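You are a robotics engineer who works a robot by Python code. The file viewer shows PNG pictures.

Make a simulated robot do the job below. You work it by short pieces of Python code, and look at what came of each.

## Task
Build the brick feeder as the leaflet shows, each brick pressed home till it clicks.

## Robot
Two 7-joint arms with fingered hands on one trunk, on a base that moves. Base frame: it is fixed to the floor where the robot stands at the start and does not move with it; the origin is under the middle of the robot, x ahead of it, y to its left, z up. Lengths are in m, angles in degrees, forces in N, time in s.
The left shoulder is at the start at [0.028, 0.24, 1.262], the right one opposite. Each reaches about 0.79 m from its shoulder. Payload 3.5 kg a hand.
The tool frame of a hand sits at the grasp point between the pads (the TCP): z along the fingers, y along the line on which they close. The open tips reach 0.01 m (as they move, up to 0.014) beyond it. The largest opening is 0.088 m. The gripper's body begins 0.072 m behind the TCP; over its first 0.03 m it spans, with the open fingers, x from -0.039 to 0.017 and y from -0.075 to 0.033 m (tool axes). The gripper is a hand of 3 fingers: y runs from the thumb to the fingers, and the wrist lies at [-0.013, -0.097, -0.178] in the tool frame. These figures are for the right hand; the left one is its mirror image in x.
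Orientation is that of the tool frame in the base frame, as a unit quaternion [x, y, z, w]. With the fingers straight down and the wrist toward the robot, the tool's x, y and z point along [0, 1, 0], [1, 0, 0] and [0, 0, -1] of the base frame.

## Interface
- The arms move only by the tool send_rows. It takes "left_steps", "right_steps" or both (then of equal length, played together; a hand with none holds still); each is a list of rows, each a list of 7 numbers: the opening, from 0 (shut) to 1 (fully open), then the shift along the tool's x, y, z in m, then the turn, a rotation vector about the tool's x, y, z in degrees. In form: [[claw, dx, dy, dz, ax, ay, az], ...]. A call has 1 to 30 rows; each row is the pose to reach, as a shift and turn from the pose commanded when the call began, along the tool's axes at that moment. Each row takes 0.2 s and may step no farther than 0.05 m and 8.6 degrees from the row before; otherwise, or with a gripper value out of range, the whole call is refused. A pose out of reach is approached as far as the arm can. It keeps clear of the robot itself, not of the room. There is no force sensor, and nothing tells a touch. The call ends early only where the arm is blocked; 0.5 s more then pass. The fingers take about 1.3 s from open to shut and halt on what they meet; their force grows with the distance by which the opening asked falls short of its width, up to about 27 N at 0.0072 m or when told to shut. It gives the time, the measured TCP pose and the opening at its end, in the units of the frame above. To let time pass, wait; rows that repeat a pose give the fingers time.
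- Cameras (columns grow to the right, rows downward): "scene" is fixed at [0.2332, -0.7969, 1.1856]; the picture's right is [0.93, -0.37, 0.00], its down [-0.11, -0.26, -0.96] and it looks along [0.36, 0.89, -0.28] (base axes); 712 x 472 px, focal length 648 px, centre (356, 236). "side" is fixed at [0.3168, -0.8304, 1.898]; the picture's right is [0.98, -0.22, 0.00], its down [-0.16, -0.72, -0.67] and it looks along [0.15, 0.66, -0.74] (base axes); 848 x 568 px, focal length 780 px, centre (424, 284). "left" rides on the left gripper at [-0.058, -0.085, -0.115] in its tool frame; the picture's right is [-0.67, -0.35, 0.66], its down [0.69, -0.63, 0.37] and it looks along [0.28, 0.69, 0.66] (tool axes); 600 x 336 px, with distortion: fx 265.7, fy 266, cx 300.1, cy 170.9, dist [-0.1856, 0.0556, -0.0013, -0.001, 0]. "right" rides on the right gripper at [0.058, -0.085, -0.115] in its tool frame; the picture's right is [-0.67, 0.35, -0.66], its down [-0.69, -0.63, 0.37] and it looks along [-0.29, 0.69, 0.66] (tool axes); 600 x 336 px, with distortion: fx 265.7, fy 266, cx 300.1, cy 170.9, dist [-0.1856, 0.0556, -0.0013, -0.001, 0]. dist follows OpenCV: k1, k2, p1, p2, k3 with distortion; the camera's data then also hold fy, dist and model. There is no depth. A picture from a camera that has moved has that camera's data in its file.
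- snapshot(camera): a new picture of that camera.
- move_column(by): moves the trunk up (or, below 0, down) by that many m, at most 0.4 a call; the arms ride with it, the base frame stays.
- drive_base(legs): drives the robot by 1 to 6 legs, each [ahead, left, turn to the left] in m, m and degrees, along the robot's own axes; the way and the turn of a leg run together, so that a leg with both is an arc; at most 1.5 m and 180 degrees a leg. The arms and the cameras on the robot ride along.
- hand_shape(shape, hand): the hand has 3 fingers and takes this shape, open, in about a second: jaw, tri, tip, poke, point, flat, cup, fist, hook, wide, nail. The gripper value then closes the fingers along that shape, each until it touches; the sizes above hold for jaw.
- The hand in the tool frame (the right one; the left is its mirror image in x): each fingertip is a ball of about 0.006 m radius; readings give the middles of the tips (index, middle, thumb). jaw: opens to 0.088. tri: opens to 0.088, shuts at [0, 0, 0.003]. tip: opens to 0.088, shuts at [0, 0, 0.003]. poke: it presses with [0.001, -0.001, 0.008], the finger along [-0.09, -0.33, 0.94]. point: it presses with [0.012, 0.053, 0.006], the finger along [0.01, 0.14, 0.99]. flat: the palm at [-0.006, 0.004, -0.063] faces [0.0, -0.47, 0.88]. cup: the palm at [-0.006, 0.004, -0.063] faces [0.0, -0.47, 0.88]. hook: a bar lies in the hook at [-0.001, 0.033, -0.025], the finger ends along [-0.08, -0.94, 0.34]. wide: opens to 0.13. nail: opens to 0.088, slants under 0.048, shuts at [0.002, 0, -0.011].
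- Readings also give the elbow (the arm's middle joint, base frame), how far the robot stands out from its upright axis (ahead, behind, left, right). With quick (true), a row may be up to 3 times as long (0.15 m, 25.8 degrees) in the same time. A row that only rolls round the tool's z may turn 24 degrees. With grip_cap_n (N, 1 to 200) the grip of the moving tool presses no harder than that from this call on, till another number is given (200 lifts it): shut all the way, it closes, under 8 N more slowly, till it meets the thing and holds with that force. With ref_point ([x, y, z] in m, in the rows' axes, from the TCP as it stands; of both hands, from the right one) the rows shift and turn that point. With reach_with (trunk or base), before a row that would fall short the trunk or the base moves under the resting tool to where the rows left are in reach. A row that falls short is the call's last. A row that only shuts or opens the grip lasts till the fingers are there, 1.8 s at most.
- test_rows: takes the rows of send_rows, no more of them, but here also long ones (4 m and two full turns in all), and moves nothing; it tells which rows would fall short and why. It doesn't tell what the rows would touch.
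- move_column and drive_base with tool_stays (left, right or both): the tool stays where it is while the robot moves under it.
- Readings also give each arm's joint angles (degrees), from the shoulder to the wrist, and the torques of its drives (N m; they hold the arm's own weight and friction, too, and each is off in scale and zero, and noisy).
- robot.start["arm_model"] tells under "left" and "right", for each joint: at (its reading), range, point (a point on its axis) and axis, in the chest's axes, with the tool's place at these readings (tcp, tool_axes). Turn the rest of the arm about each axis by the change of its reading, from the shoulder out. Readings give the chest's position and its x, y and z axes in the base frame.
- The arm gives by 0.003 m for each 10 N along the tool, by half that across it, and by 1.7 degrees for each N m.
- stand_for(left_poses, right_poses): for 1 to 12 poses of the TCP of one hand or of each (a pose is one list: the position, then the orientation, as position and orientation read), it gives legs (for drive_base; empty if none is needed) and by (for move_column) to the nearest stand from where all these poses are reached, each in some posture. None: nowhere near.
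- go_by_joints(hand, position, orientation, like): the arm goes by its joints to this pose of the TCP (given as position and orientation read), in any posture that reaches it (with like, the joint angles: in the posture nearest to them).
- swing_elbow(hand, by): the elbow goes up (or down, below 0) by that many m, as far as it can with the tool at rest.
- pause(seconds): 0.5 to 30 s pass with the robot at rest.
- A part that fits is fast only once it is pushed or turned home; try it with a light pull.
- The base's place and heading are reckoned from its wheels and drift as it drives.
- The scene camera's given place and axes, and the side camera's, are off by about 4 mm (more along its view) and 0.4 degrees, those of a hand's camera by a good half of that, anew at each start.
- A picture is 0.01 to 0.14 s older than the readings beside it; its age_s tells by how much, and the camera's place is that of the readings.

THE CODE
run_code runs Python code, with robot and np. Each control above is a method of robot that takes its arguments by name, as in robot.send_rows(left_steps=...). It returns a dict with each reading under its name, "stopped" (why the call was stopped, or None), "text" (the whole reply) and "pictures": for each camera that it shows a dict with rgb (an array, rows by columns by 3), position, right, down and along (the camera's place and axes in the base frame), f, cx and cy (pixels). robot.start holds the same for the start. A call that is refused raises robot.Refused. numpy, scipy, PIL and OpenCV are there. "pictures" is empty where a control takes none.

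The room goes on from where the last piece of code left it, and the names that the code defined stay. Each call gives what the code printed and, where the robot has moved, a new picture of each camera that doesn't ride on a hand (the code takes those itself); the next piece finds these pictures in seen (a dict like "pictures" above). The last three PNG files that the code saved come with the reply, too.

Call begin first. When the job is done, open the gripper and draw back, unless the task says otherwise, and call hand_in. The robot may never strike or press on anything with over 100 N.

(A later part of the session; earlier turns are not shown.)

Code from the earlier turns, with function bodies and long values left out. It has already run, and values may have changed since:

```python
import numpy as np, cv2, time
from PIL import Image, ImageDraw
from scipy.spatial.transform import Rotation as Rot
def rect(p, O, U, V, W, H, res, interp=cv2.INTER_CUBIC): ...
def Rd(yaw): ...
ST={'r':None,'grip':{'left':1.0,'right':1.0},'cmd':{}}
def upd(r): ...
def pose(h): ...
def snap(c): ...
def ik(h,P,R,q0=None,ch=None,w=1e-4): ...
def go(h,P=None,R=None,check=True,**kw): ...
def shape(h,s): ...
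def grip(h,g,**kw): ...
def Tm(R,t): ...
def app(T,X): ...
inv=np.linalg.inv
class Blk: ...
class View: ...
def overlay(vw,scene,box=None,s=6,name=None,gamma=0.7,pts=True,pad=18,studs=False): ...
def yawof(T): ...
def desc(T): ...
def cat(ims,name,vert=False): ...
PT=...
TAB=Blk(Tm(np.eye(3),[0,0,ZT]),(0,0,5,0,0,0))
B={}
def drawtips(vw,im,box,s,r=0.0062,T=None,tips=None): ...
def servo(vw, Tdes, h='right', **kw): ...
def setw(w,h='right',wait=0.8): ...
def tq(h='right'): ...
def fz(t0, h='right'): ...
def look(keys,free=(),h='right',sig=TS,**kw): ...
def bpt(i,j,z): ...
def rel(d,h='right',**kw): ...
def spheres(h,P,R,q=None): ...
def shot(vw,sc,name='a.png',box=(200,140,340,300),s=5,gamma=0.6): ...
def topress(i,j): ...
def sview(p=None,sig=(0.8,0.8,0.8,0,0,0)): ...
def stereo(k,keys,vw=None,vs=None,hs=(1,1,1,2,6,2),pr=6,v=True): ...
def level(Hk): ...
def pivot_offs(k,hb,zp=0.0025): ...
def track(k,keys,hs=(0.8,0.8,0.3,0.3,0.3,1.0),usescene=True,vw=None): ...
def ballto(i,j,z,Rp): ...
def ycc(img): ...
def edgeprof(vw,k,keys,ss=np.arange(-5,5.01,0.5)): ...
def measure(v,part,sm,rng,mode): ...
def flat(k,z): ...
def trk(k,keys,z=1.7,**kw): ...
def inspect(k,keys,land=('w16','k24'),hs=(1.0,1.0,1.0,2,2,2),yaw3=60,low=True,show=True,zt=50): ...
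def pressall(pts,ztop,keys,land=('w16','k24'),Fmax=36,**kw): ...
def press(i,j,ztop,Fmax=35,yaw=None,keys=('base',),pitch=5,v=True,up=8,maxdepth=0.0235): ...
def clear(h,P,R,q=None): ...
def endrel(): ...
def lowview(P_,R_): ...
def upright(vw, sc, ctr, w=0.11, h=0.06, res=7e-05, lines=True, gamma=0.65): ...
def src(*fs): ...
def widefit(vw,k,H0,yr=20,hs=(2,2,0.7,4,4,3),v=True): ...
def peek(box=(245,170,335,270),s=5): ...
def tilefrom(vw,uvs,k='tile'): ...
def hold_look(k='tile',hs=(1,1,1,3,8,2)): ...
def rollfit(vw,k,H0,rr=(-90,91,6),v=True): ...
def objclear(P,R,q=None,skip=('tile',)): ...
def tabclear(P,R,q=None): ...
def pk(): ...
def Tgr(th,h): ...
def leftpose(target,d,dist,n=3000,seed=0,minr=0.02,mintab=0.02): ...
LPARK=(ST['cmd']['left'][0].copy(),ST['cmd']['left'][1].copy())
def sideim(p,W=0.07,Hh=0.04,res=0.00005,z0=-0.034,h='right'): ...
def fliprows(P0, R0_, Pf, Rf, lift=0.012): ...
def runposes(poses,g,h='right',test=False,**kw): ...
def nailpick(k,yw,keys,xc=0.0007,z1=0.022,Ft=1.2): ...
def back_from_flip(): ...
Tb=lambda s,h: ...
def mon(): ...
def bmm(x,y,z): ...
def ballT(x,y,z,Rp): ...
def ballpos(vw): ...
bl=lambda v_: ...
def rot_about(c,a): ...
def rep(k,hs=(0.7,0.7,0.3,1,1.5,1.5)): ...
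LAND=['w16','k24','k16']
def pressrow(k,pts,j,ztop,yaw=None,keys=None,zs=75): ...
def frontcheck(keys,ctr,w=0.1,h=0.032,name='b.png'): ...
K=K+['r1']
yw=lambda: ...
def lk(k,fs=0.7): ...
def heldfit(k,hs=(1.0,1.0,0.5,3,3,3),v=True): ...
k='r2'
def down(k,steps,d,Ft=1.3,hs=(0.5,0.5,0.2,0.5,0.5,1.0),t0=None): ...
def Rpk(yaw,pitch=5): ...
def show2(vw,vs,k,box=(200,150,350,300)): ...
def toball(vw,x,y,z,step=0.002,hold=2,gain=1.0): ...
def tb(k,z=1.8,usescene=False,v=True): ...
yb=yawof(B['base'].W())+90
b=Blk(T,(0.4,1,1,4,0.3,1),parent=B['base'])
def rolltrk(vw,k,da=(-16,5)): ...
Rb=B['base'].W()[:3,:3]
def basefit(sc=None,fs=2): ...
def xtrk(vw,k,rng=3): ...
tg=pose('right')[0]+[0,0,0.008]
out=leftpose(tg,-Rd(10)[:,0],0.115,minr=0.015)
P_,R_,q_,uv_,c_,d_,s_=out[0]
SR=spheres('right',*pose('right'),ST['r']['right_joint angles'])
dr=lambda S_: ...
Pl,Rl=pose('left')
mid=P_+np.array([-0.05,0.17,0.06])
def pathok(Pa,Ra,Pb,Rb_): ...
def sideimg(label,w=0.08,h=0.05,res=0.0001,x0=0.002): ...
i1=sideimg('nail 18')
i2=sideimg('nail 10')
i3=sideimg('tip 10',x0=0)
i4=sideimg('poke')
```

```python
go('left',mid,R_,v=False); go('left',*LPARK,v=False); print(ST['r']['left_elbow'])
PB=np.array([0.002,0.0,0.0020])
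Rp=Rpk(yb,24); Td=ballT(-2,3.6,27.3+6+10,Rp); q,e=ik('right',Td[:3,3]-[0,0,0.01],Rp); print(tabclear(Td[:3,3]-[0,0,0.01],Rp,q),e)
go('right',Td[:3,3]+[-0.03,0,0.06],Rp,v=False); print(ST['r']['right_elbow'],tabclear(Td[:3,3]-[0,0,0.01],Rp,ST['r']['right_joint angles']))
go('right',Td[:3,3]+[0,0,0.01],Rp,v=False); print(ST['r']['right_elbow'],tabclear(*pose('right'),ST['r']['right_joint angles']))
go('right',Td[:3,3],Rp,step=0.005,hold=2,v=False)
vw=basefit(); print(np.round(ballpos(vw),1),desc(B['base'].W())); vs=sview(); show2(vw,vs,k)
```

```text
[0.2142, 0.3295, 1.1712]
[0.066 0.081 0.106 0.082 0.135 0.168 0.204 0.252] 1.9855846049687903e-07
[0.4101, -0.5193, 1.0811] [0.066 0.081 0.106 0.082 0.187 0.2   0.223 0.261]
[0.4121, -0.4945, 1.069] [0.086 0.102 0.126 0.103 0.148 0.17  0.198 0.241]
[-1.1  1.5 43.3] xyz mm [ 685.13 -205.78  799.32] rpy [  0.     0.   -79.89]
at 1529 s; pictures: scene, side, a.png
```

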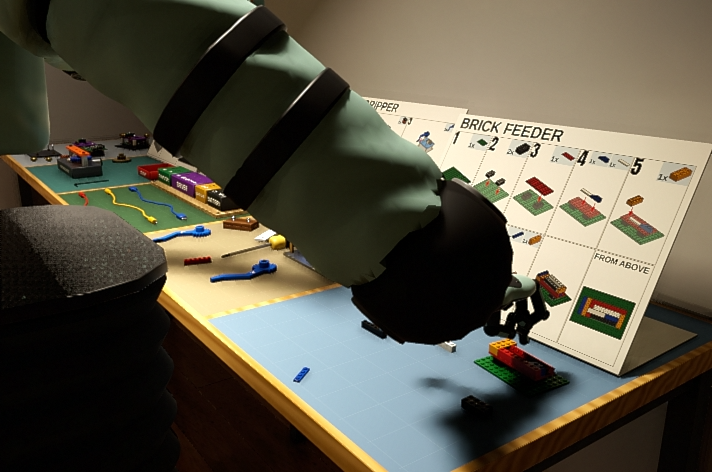

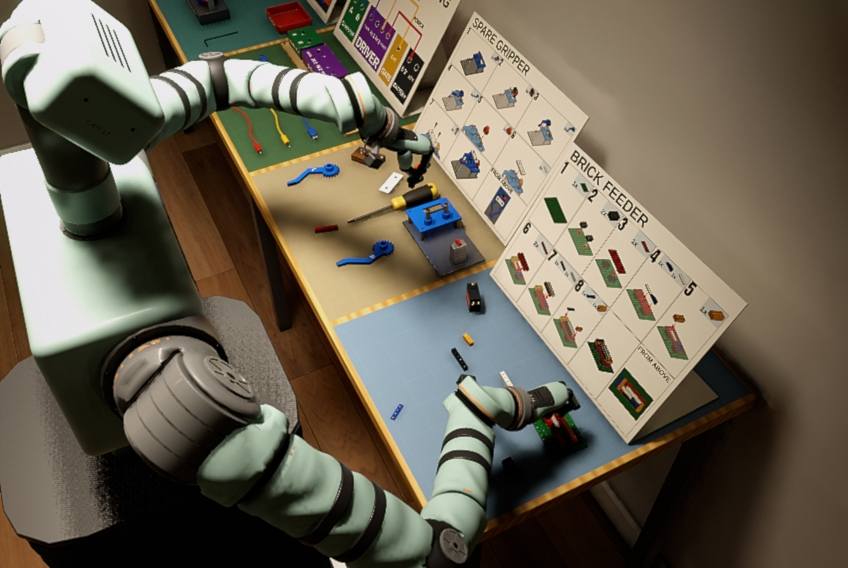

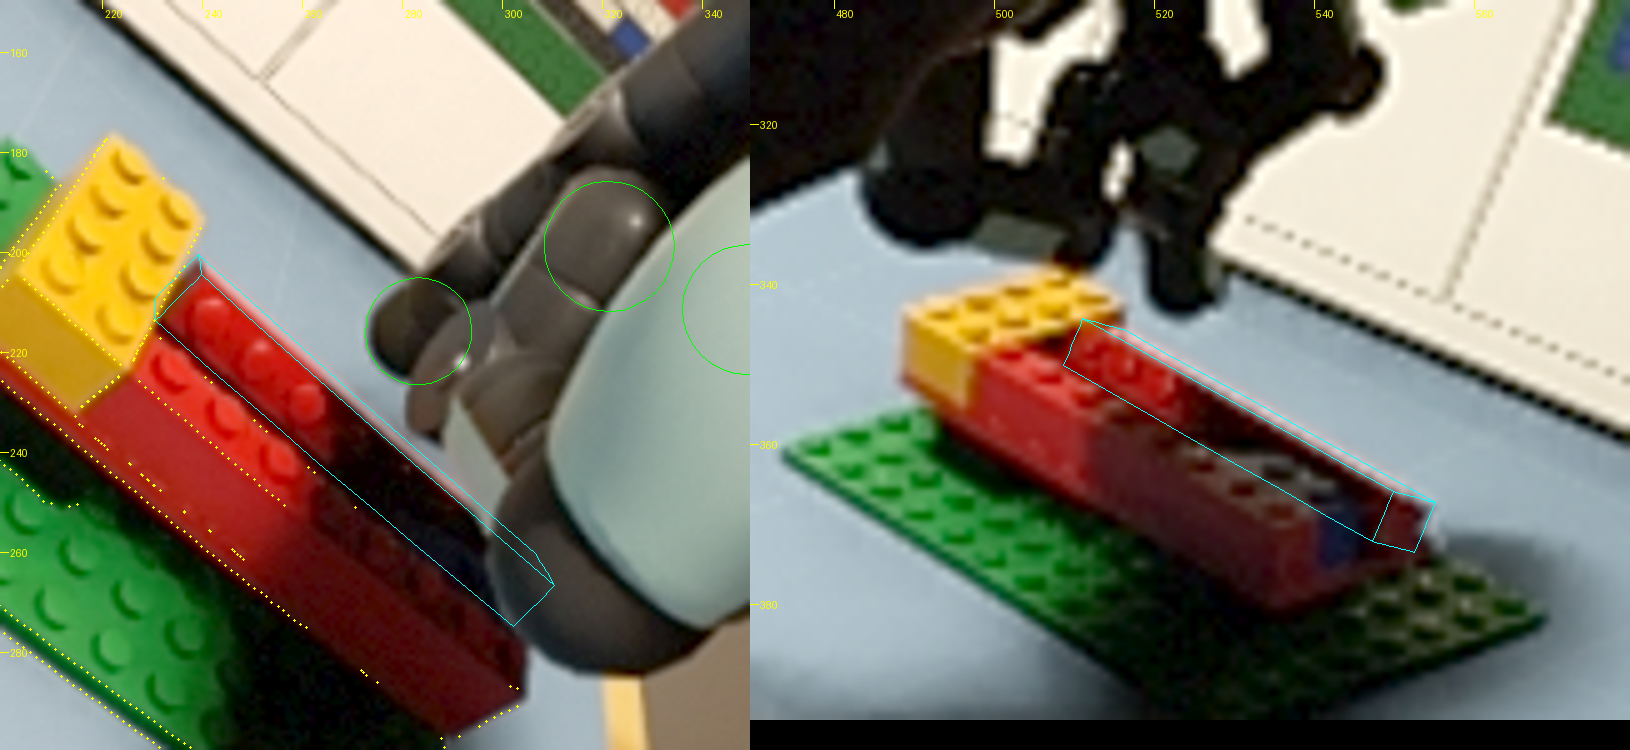

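```python
toball(vw,-6,3.0,37); vw=basefit(fs=0.5); toball(vw,-6,3.0,35); vw=basefit(fs=0.5); print(np.round(ballpos(vw),1))
t0=tq()
for n in range(10):
    rel([0,0,-0.4],hold=2); F=fz(t0)
    if F>0.7: break
vw=basefit(fs=0.5); print(n,round(F,1),np.round(ballpos(vw),1),xtrk(vw,k))
def dragstep(dx=1.5,Ft=1.0):
    global vw,F
    bp_=ballpos(vw)
    rel(Rb@np.array([dx,np.clip((3.0-bp_[1])*0.4,-0.3,0.3),np.clip((F-Ft)/3,-0.3,0.5)]),step=0.0006,hold=2); F=fz(t0)
    vw=basefit(); print(round(F,1),np.round(ballpos(vw),1),np.round(B['base'].W()[:2,3]*1000,1),xtrk(vw,k))
for n in range(3): dragstep()
vs=sview(); show2(vw,vs,k)
```

```text
[-6.1  2.2 35.9]
7 1.2 [-6.  -1.9 32.1] xyz mm [ 9.98 10.94 19.49] rpy [65.45 -0.45  0.07]
1.4 [-5.9 -0.7 32.6] [ 688.5 -206.4] xyz mm [10.02 10.82 19.39] rpy [65.46 -0.48  0.19]
2.0 [-5.7 -0.5 32.4] [ 688.6 -206.8] xyz mm [ 9.92 10.76 19.35] rpy [65.47 -0.5   0.22]
1.4 [-5.3  0.3 32.1] [ 688.5 -208.6] xyz mm [ 8.03 10.74 19.32] rpy [65.47 -0.5   0.19]
at 1541 s; pictures: scene, side, a.png
```

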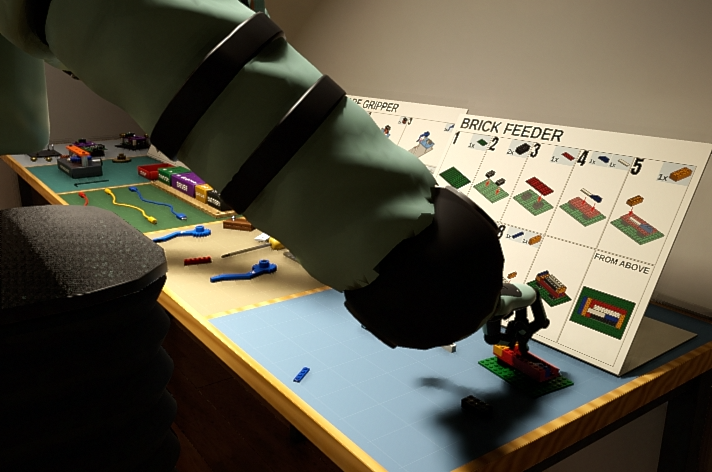

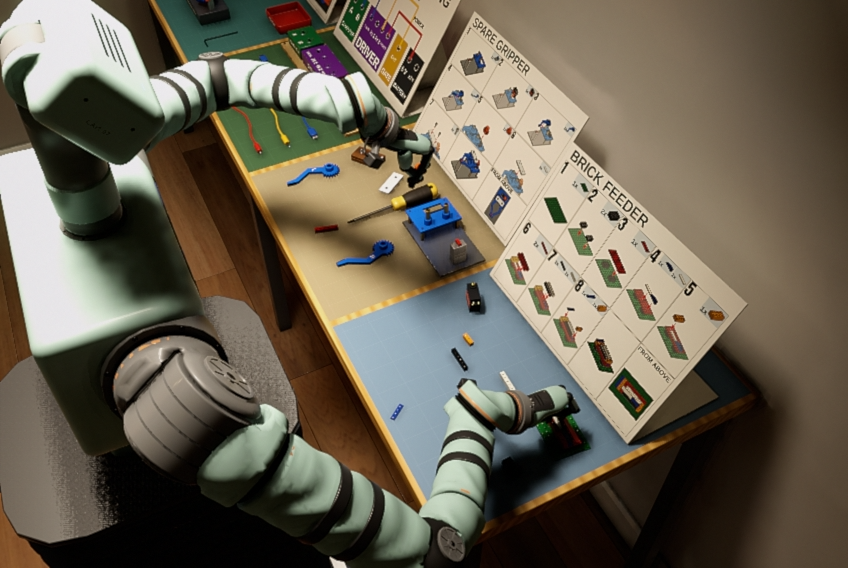

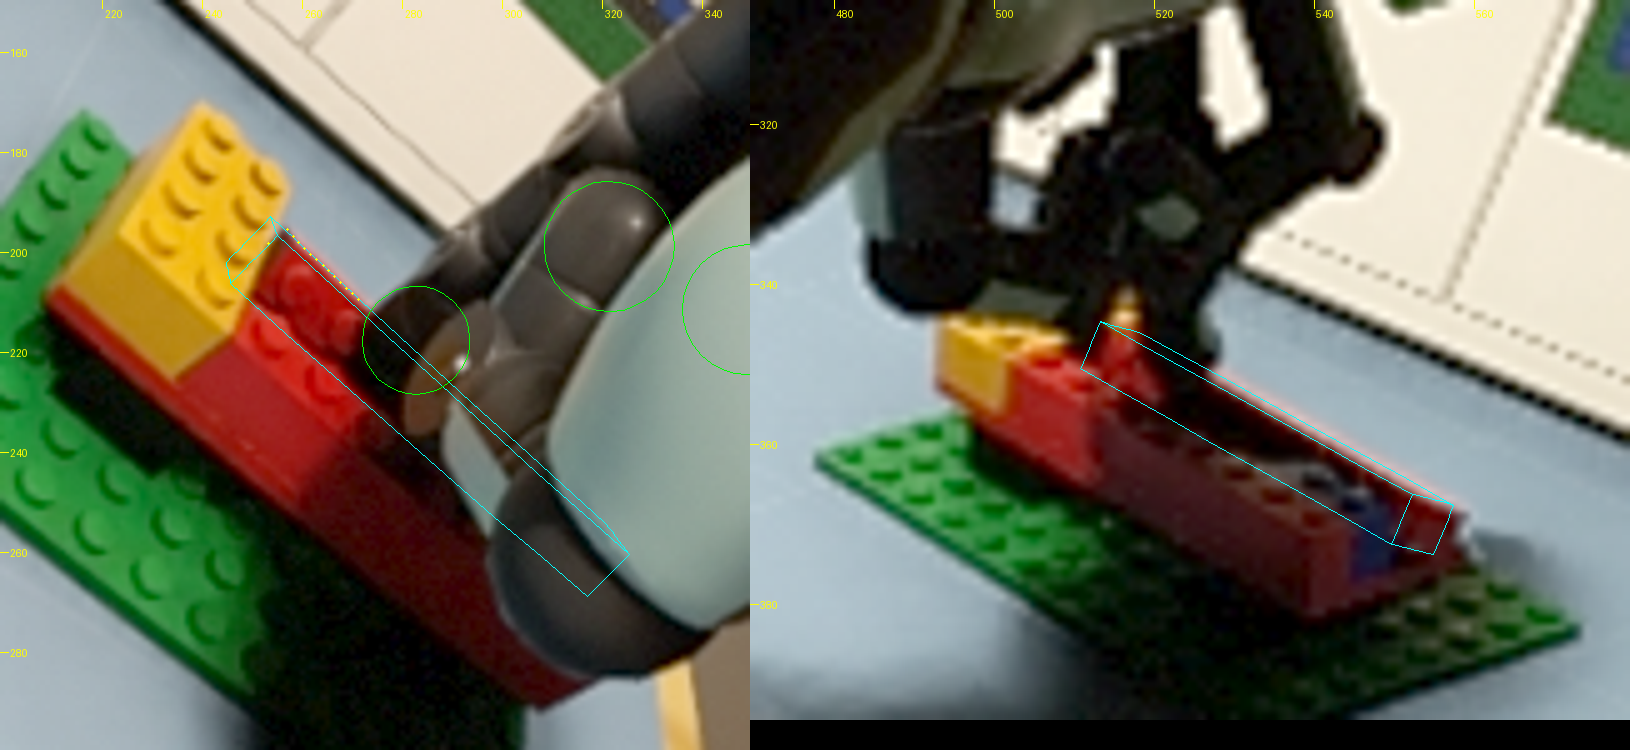

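```python
rel([0,0,3],step=0.001,hold=1); rel([0,0,6],step=0.003,hold=1)
B[k]=Blk(b.T(),parent=B['base'])
vw=basefit(); print(desc(B['base'].W())); Rb=B['base'].W()[:3,:3]
toball(vw,2,-12,38,step=0.004); vw=basefit(fs=0.5); toball(vw,4,-12,35); vw=basefit(fs=0.5); print(np.round(ballpos(vw),1))
t0=tq()
for n in range(12):
    rel([0,0,-0.4],hold=2); F=fz(t0)
    if F>1.2: break
vw=basefit(fs=1); print(n,round(F,1),np.round(ballpos(vw),1))
for n in range(7):
    p0=pose('right')[0]
    rel([-4.0,-0.5,np.clip((F-1.8)/3,-0.4,0.5)],step=0.0013,hold=1); F=fz(t0)
    Wb=B['base'].W(); Wb[:2,3]+=(pose('right')[0]-p0)[:2]*0.7; B['base'].T0=inv(TAB.W())@Wb; B['base'].x[:]=0
    vw=basefit(); print(round(F,1),np.round(ballpos(vw),1),desc(B['base'].W()))
rel([0,0,3],step=0.001,hold=1); rel([0,0,12],step=0.004,hold=2)
vw=basefit(); print(desc(B['base'].W())); vs=sview()
cat([overlay(vw,[(PT[j],B[j]) for j in K+[k]],s=4),overlay(vs,[(PT[j],B[j]) for j in K+[k]],s=8,pad=8,pts=False)],'a.png')
```

```text
xyz mm [ 687.5  -209.57  799.32] rpy [  0.     0.   -80.14]
[  4.1 -12.7  34.9]
6 2.3 [  3.7 -13.4  32.5]
2.2 [  3.7 -16.5  32.3] xyz mm [ 686.85 -209.88  799.32] rpy [  0.    0.  -80.2]
1.2 [  2.9 -20.1  32.1] xyz mm [ 686.59 -210.17  799.32] rpy [  0.     0.   -80.27]
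0.3 [  3.1 -24.8  32.4] xyz mm [ 687.03 -210.11  799.32] rpy [  0.     0.   -80.22]
-0.2 [  2.4 -27.7  31.1] xyz mm [ 687.34 -211.47  799.32] rpy [  0.     0.   -80.17]
-0.3 [  2.  -31.9  31.4] xyz mm [ 686.89 -210.33  799.32] rpy [  0.     0.   -80.27]
-0.1 [  1.8 -36.5  30.4] xyz mm [ 686.87 -210.15  799.32] rpy [  0.     0.   -80.28]
0.4 [  2.2 -39.9  30.3] xyz mm [ 687.07 -210.64  799.32] rpy [  0.     0.   -80.28]
xyz mm [ 687.05 -210.11  799.32] rpy [  0.     0.   -80.16]
at 1561 s; pictures: scene, side, a.png
```

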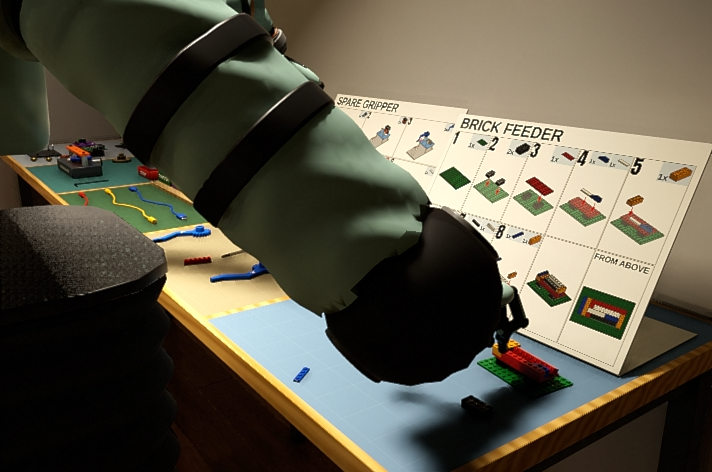

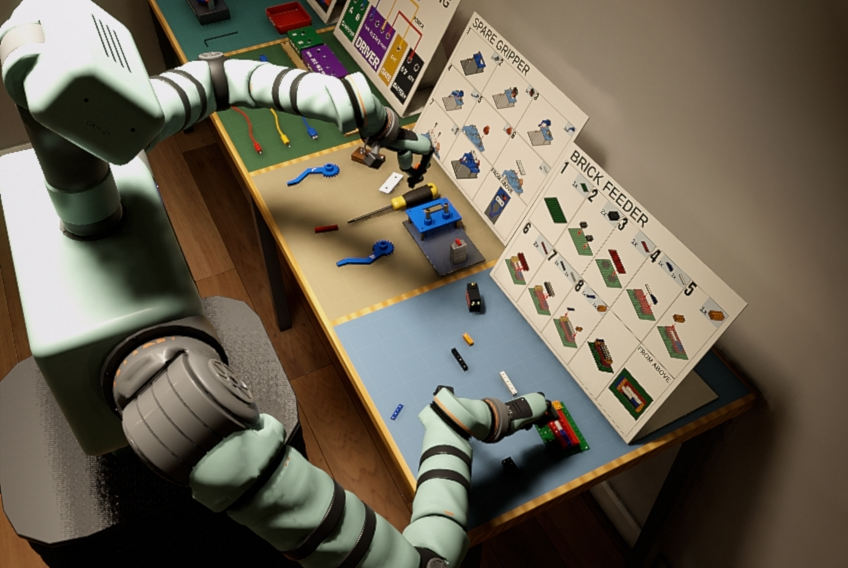

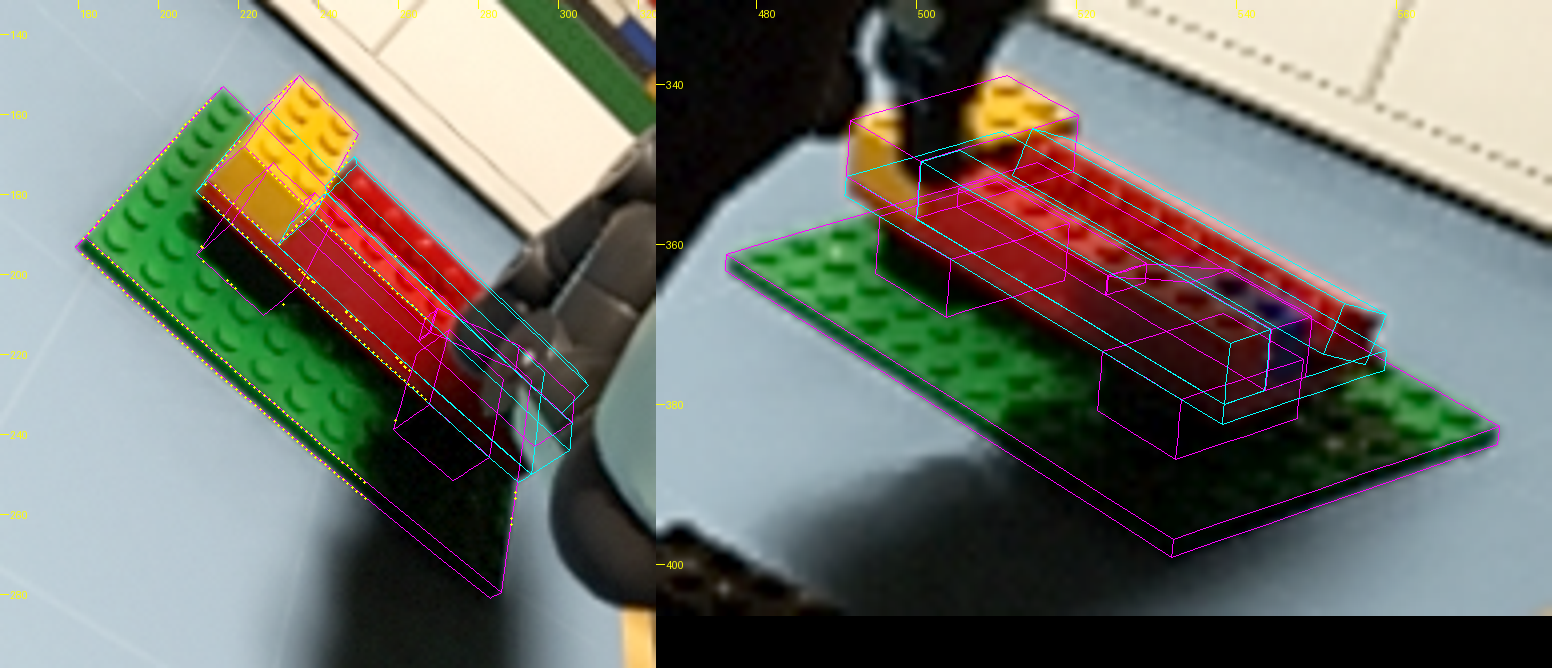

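```python
def pushbase(dist,x=0,z=14.3,keys=None,sc=None):
    Rp=Rpk(yawof(B['base'].W())+90,0); Td=ballT(x,27,50,Rp)
    p=ST['cmd']['right'][0]; go('right',[p[0],p[1],max(p[2],Td[2,3]+0.008)],v=False)
    print(clear('right',Td[:3,3]-[0,0,0.036],Rp))
    go('right',Td[:3,3]+[0,0,0.008],Rp,v=False); go('right',Td[:3,3]-[0,0,0.012],Rp,step=0.006,hold=2,v=False)
    vw=basefit(sc); toball(vw,x,25,z+8,step=0.004); vw=basefit(sc,fs=0.5); toball(vw,x,23.5,z,step=0.003); vw=basefit(sc,fs=0.5); print(np.round(ballpos(vw),1))
    Rb=B['base'].W()[:3,:3]; y0=yawof(B['base'].W()); done=-2.5; t0=tq()
    while done<dist:
        s=min(5.0,dist-done+0.01); p0=pose('right')[0]; dx=np.clip((y0-yawof(B['base'].W()))*-0.0,-1,1)
        rel(Rb@np.array([dx,-s,0]),step=0.0013,hold=1); done+=s
        Wb=B['base'].W(); Wb[:3,3]+=Rb@np.array([0,-min(s,done),0])*1e-3; B['base'].T0=inv(TAB.W())@Wb; B['base'].x[:]=0
        vw=basefit(sc); print(round(fz(t0),1),np.round(ballpos(vw),1),desc(B['base'].W()))
    rel(Rb@np.array([0,3,0]),step=0.002,hold=1); rel([0,0,34],step=0.008,hold=2)
    return basefit(sc)
vw=pushbase(26,x=0); print(desc(B['base'].W())); vs=sview()
cat([overlay(vw,[(PT[j],B[j]) for j in K+[k]],s=4),overlay(vs,[(PT[j],B[j]) for j in K+[k]],s=8,pad=8,pts=False)],'a.png')
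```

```text
[ 0.0013  0.023  -0.016 ]
[-0.9 24.4 14.4]
0.2 [-0.3 21.1 14. ] xyz mm [ 685.81 -211.47  799.32] rpy [  0.     0.   -80.22]
0.0 [-0.5 21.1 14.2] xyz mm [ 680.02 -211.54  799.32] rpy [  0.     0.   -80.38]
0.2 [-0.6 21.1 14.5] xyz mm [ 676.1  -213.03  799.32] rpy [  0.     0.   -80.34]
-0.2 [-0.7 21.  13.8] xyz mm [ 670.89 -213.25  799.32] rpy [  0.     0.   -80.45]
0.1 [-0.8 21.1 14.4] xyz mm [ 666.   -213.91  799.32] rpy [  0.     0.   -80.33]
-0.2 [-0.8 21.  13.5] xyz mm [ 662.35 -214.51  799.32] rpy [  0.     0.   -80.33]
xyz mm [ 662.19 -214.59  799.32] rpy [  0.     0.   -80.31]
at 1576 s; pictures: scene, side, a.png
```

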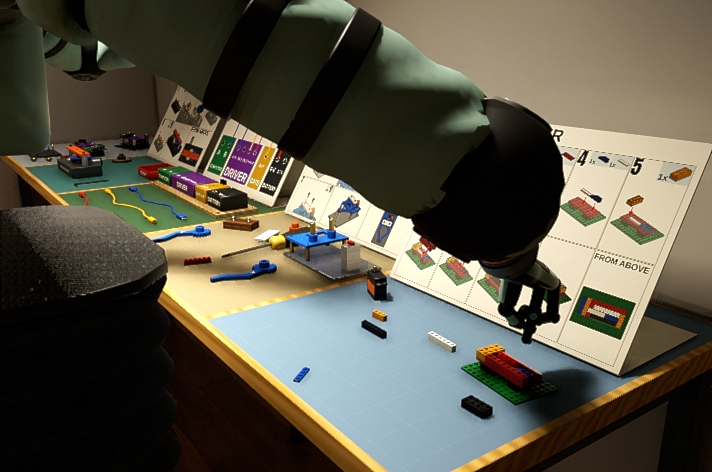

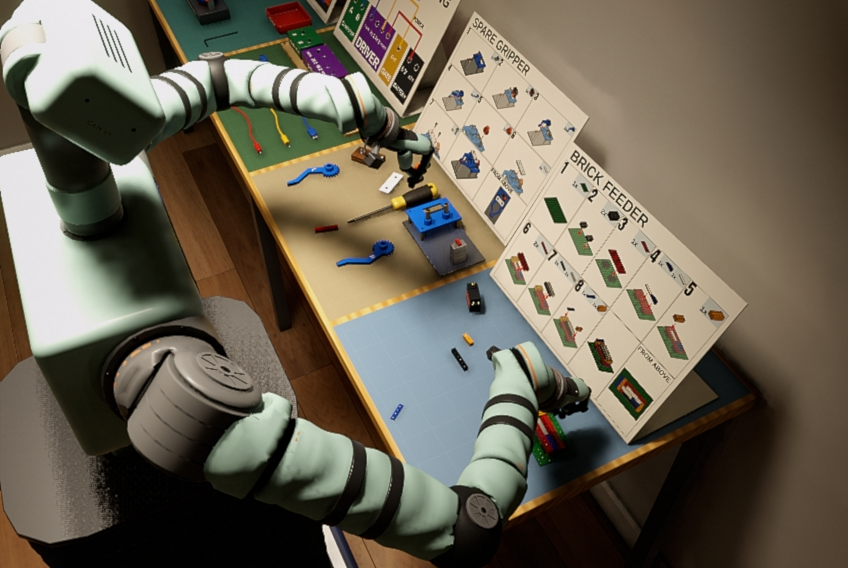

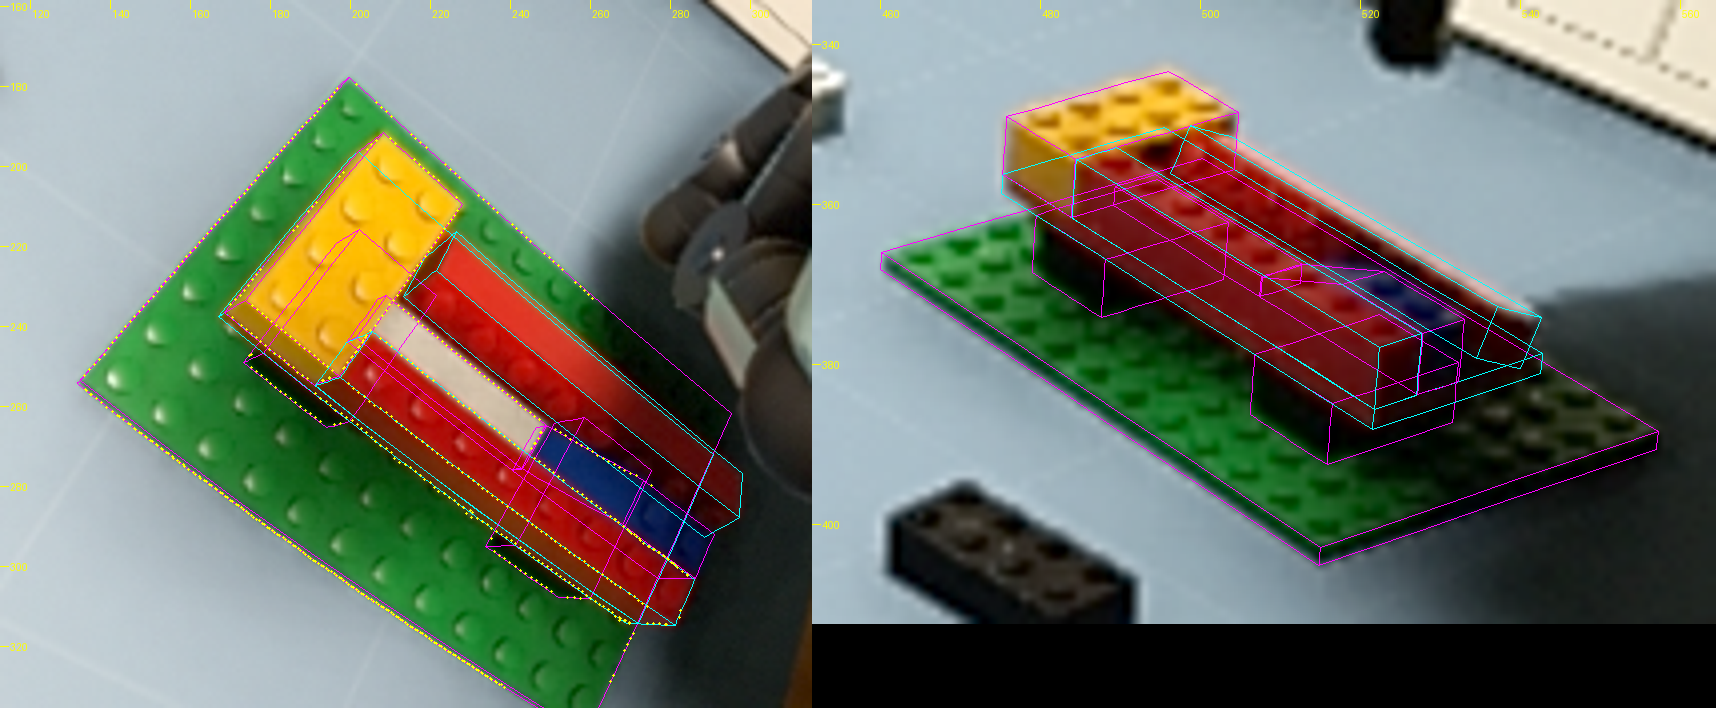

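```python
yb=yawof(B['base'].W())+90
go('right',bpt(4,2,85),Rd(yb),v=False); shape('right','nail'); upd(robot.pause(seconds=0.8)); setw(0.015)
Rn=Rpk(yb,-20); NT=np.array([0.002,-0.0004,-0.0025])
def nailT(back,xb=-0.020,s=5.0):
    return Tm(Rn,app(B[k].W(),np.array([xb,(s-4)*1e-3,0.0053]))-Rn@NT-Rn[:,2]*back*1e-3)
Td=nailT(0); q,e=ik('right',Td[:3,3],Rn); print(clear('right',Td[:3,3],Rn,q),e,np.round(q))
Td=nailT(30); go('right',Td[:3,3],Rn,step=0.015,v=False); Td=nailT(13); go('right',Td[:3,3],Rn,step=0.006,hold=2,v=False)
vw=basefit(fs=0.5); servo(vw,nailT(7),step=0.003,hold=2,v=False); vw=basefit(fs=0.5)
def nrel(vw): return np.round(app(inv(B[k].W())@vw.tool.W(),NT)*1000+[0,4,0],2)
print('nail line in brick x,s,h',nrel(vw),ST['r']['right_fingertips'][::2]); vs=sview(); show2(vw,vs,k,box=(220,140,370,290))
```

```text
grip right 0.0163 [[0.0018, 0.0124, -0.0107], [-0.0079, -0.0029, -0.0399], [0.0021, -0.0152, -0.0124]] None
0.0161 [[0.0024, 0.0137, -0.0102], [-0.0079, -0.0023, -0.0387], [0.0013, -0.0136, -0.0109]]
[ 0.0054  0.0485 -0.016 ] 1.1111053150371215e-07 [ 50.  33. -57.  67.  68. -77.  70.]
nail line in brick x,s,h [-19.65  12.05   6.42] [[0.0024, 0.0137, -0.0102], [0.0013, -0.0136, -0.0109]]
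at 1585 s; pictures: scene, side, a.png
```

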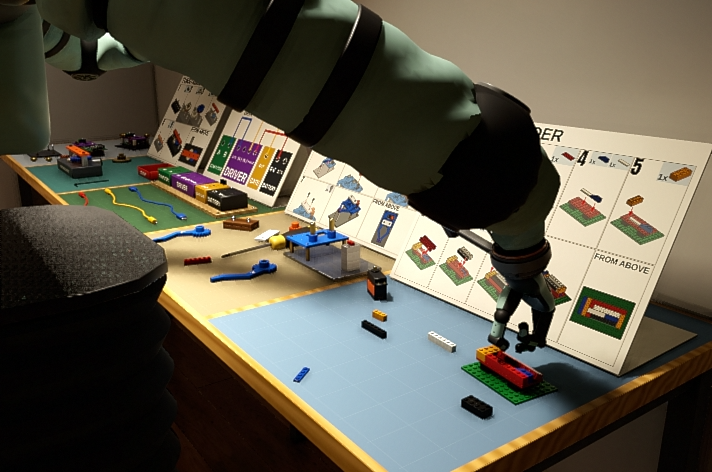

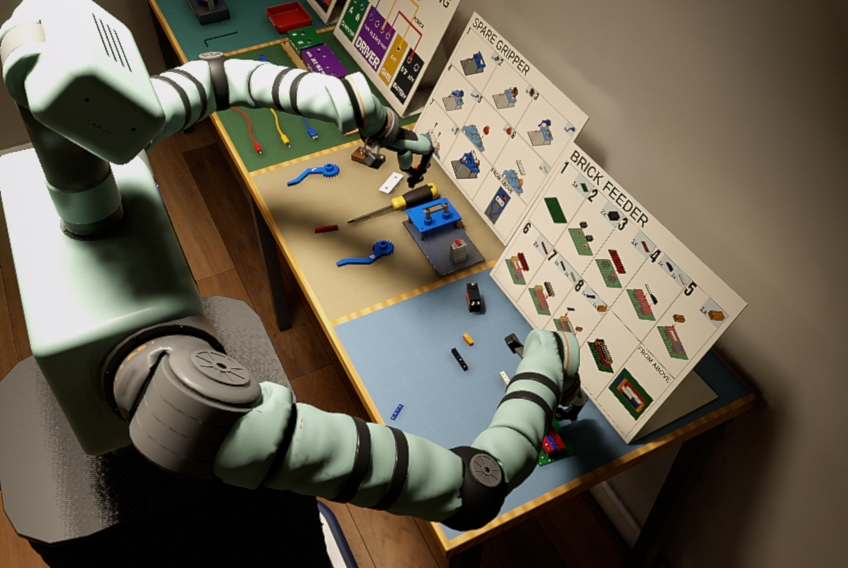

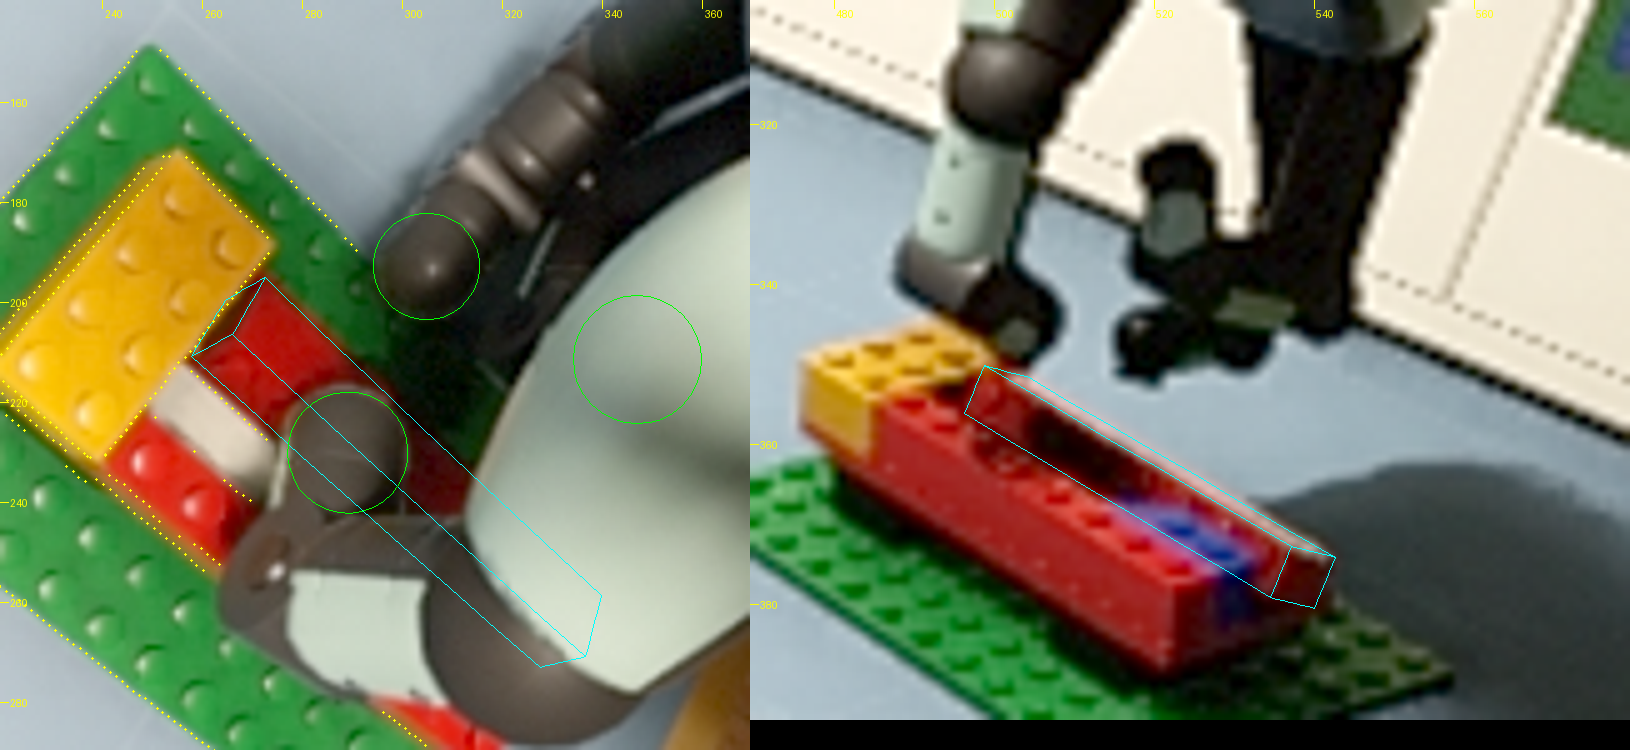

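```python
t0=tq()
for back in (3.5,1.5,0,0):
    servo(vw,nailT(back),step=0.0015,hold=2,v=False); vw=look(K+LAND,v=False,scene=[(PT[k],B[k])]); print(nrel(vw),round(fz(t0),1),np.round(vw.tool.x,1))
vs=sview()
cat([shot(vw,[(PT[j],B[j]) for j in (k,'o24','r1','base')],None,box=(220,130,370,290)),drawtips(vs,overlay(vs,[(PT[k],B[k])],box=(470,325,550,390),s=12,pts=False,gamma=0.6),(470,325,550,390),12,T=vw.tool.W(),tips=vw.p['tips'])],'a.png')
```

```text
[-20.17   8.34   4.33] 0.1 [-0.   0.5  1.1 -0.   0.  -0. ]
[-19.09   6.43   6.05] 0.6 [ 0.4 -0.3 -0.1  0.   0.   0. ]
[-20.1    5.15   5.12] 0.4 [ 0.7  0.2  0.1 -0.1  0.   0.1]
[-20.07   5.52   5.7 ] 0.7 [ 0.7  0.2  0.2 -0.1  0.   0. ]
at 1589 s; pictures: scene, side, a.png
```

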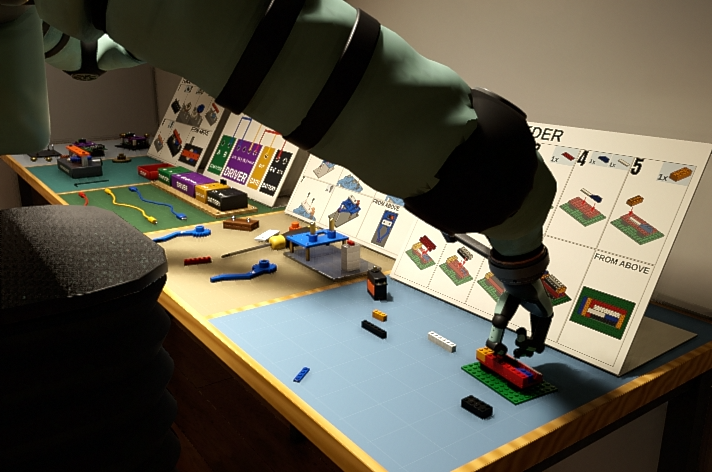

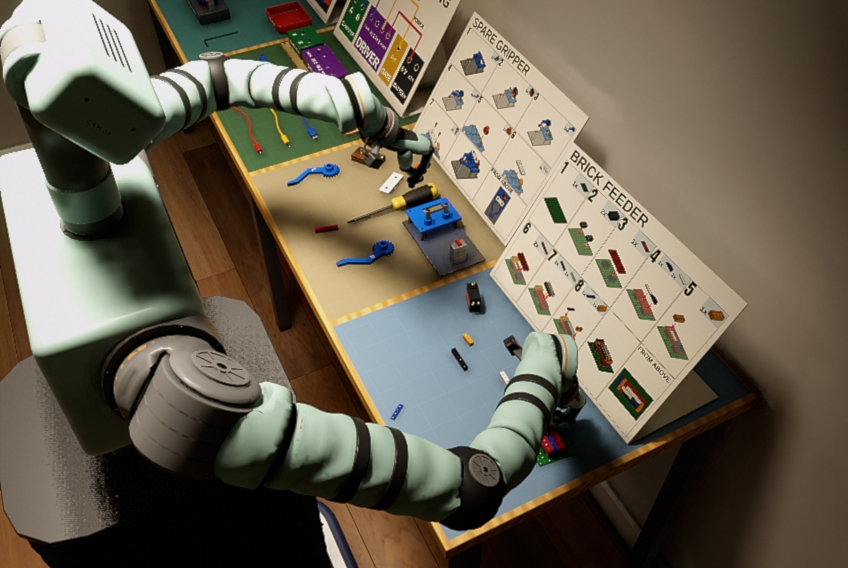

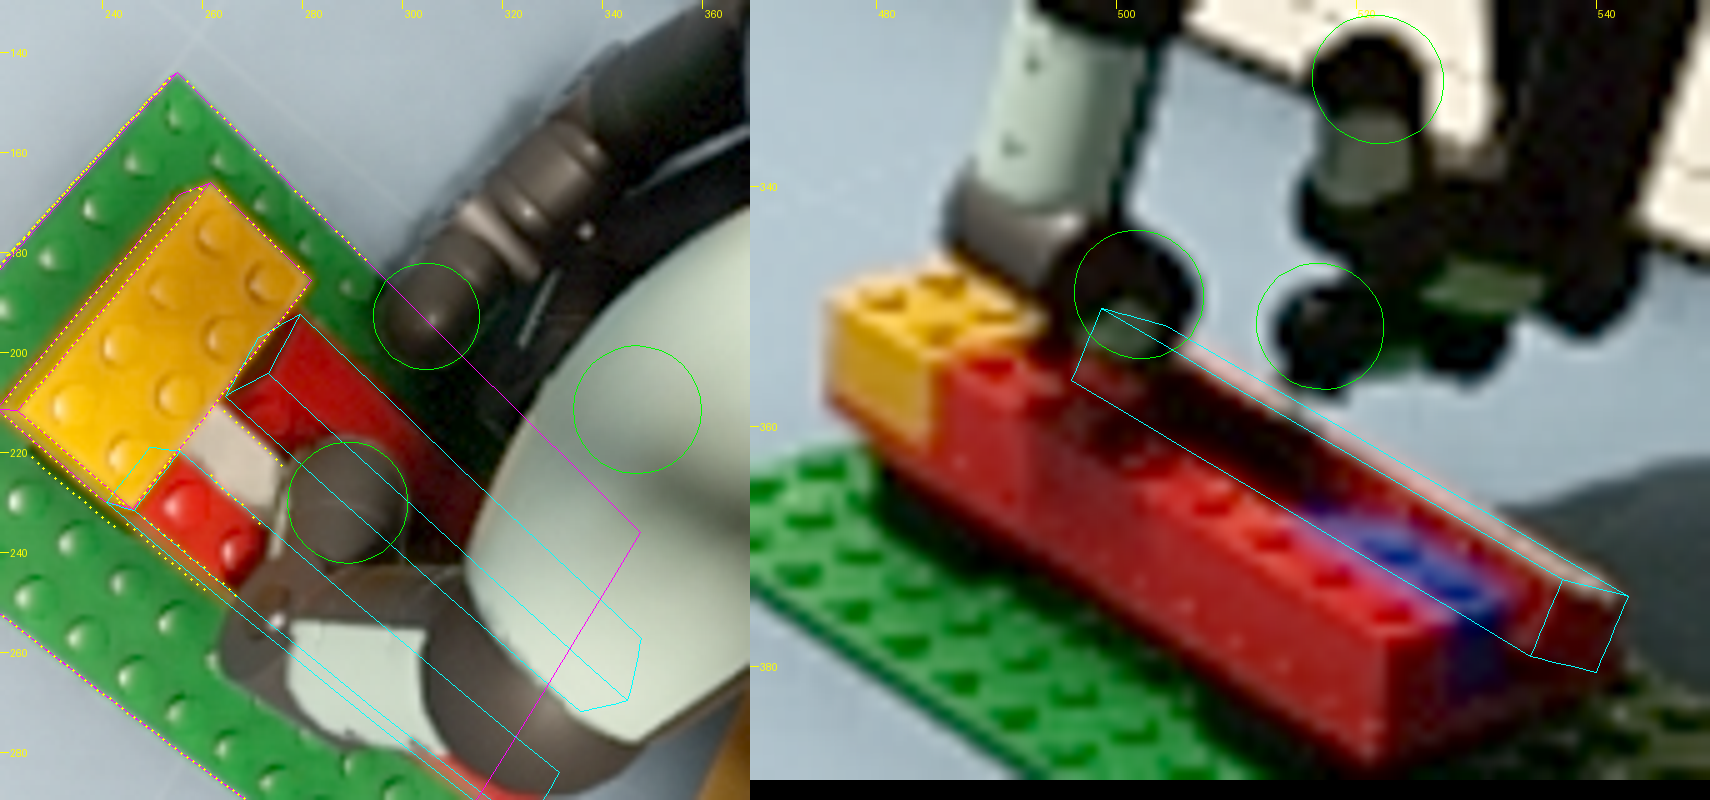

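```python
servo(vw,nailT(0,s=4.4),step=0.0015,hold=2,v=False); vw=look(K+LAND,v=False,scene=[(PT[k],B[k])]); print(nrel(vw),round(fz(t0),1))
grip('right',0.0,grip_cap_n=2); r=upd(robot.pause(seconds=0.8)); print(r['right_grip_width'],r['right_fingertips'][::2],round(fz(t0),1))
vw=basefit(fs=1); print(nrel(vw),desc(B['base'].W())); vs=sview()
def show3(vw,vs,box2=(470,325,560,390)):
    cat([shot(vw,[(PT[j],B[j]) for j in (k,'o24','r1','base')],None,box=(220,130,370,290)),overlay(vs,[(PT[k],B[k])],box=box2,s=11,pts=False,gamma=0.6)],'a.png')
show3(vw,vs)
```

```text
[-20.84   4.37   5.42] 0.3
grip right 0.0059 [[0.0031, 0.0077, -0.0104], [-0.0072, -0.0036, -0.0414], [0.0032, -0.0115, -0.0109]] None
0.0055 [[0.0031, 0.0077, -0.0104], [0.0032, -0.0115, -0.0109]] 1.5
[-20.73   5.     4.68] xyz mm [ 661.66 -214.47  799.32] rpy [  0.     0.   -79.52]
at 1592 s; pictures: scene, side, a.png
```

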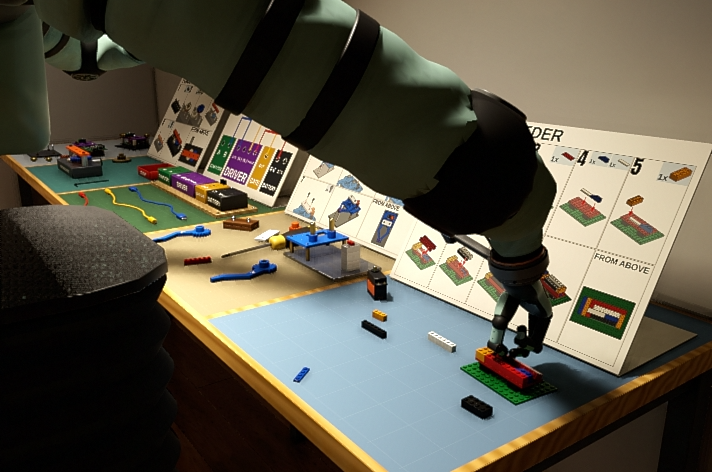

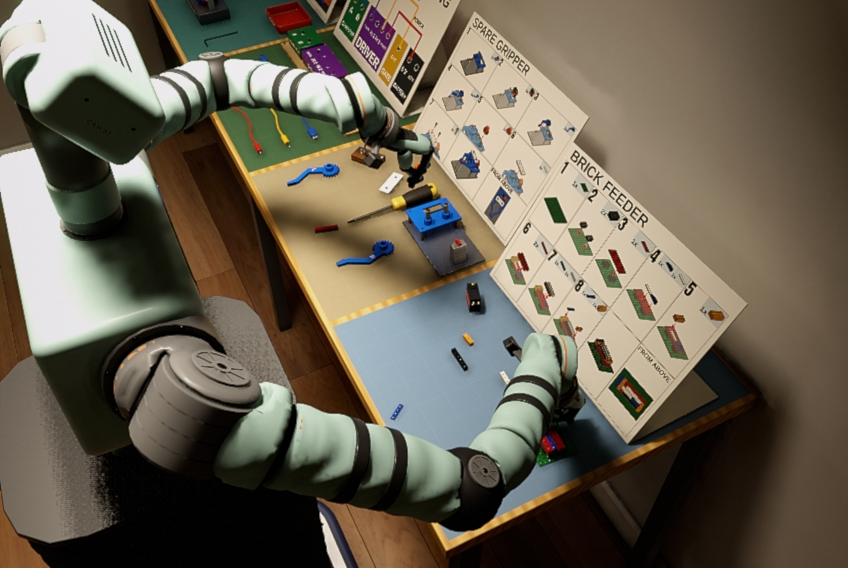

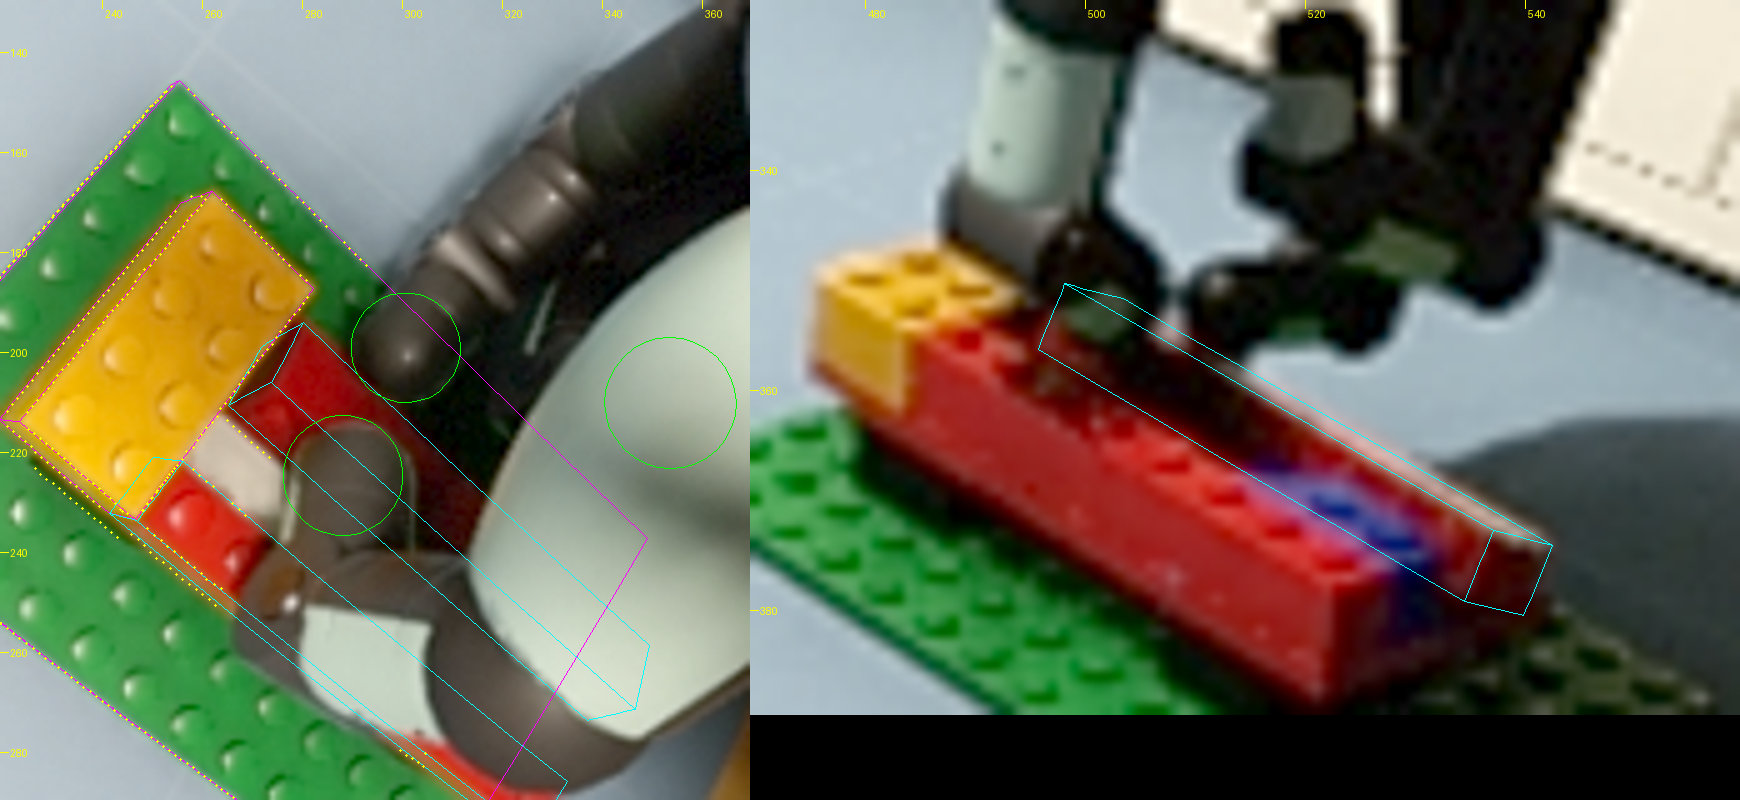

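```python
Rb=B['base'].W()[:3,:3]
rel([0,0,0.8],step=0.0008,hold=1); print(round(fz(t0),1))
rel(Rb@np.array([5,0,0]),step=0.0017,hold=1); print(round(fz(t0),1),ST['r']['right_grip_width'])
T=B[k].T(); T[0,3]+=0.005; B[k]=Blk(T,parent=B['base'])
vw=basefit(fs=2); print(nrel(vw),desc(B['base'].W())); vs=sview(); show3(vw,vs)
```

```text
0.4
0.5 0.0054
[-20.71   5.41   5.06] xyz mm [ 661.7  -215.47  799.32] rpy [  0.     0.   -79.51]
at 1593 s; pictures: scene, side, a.png
```

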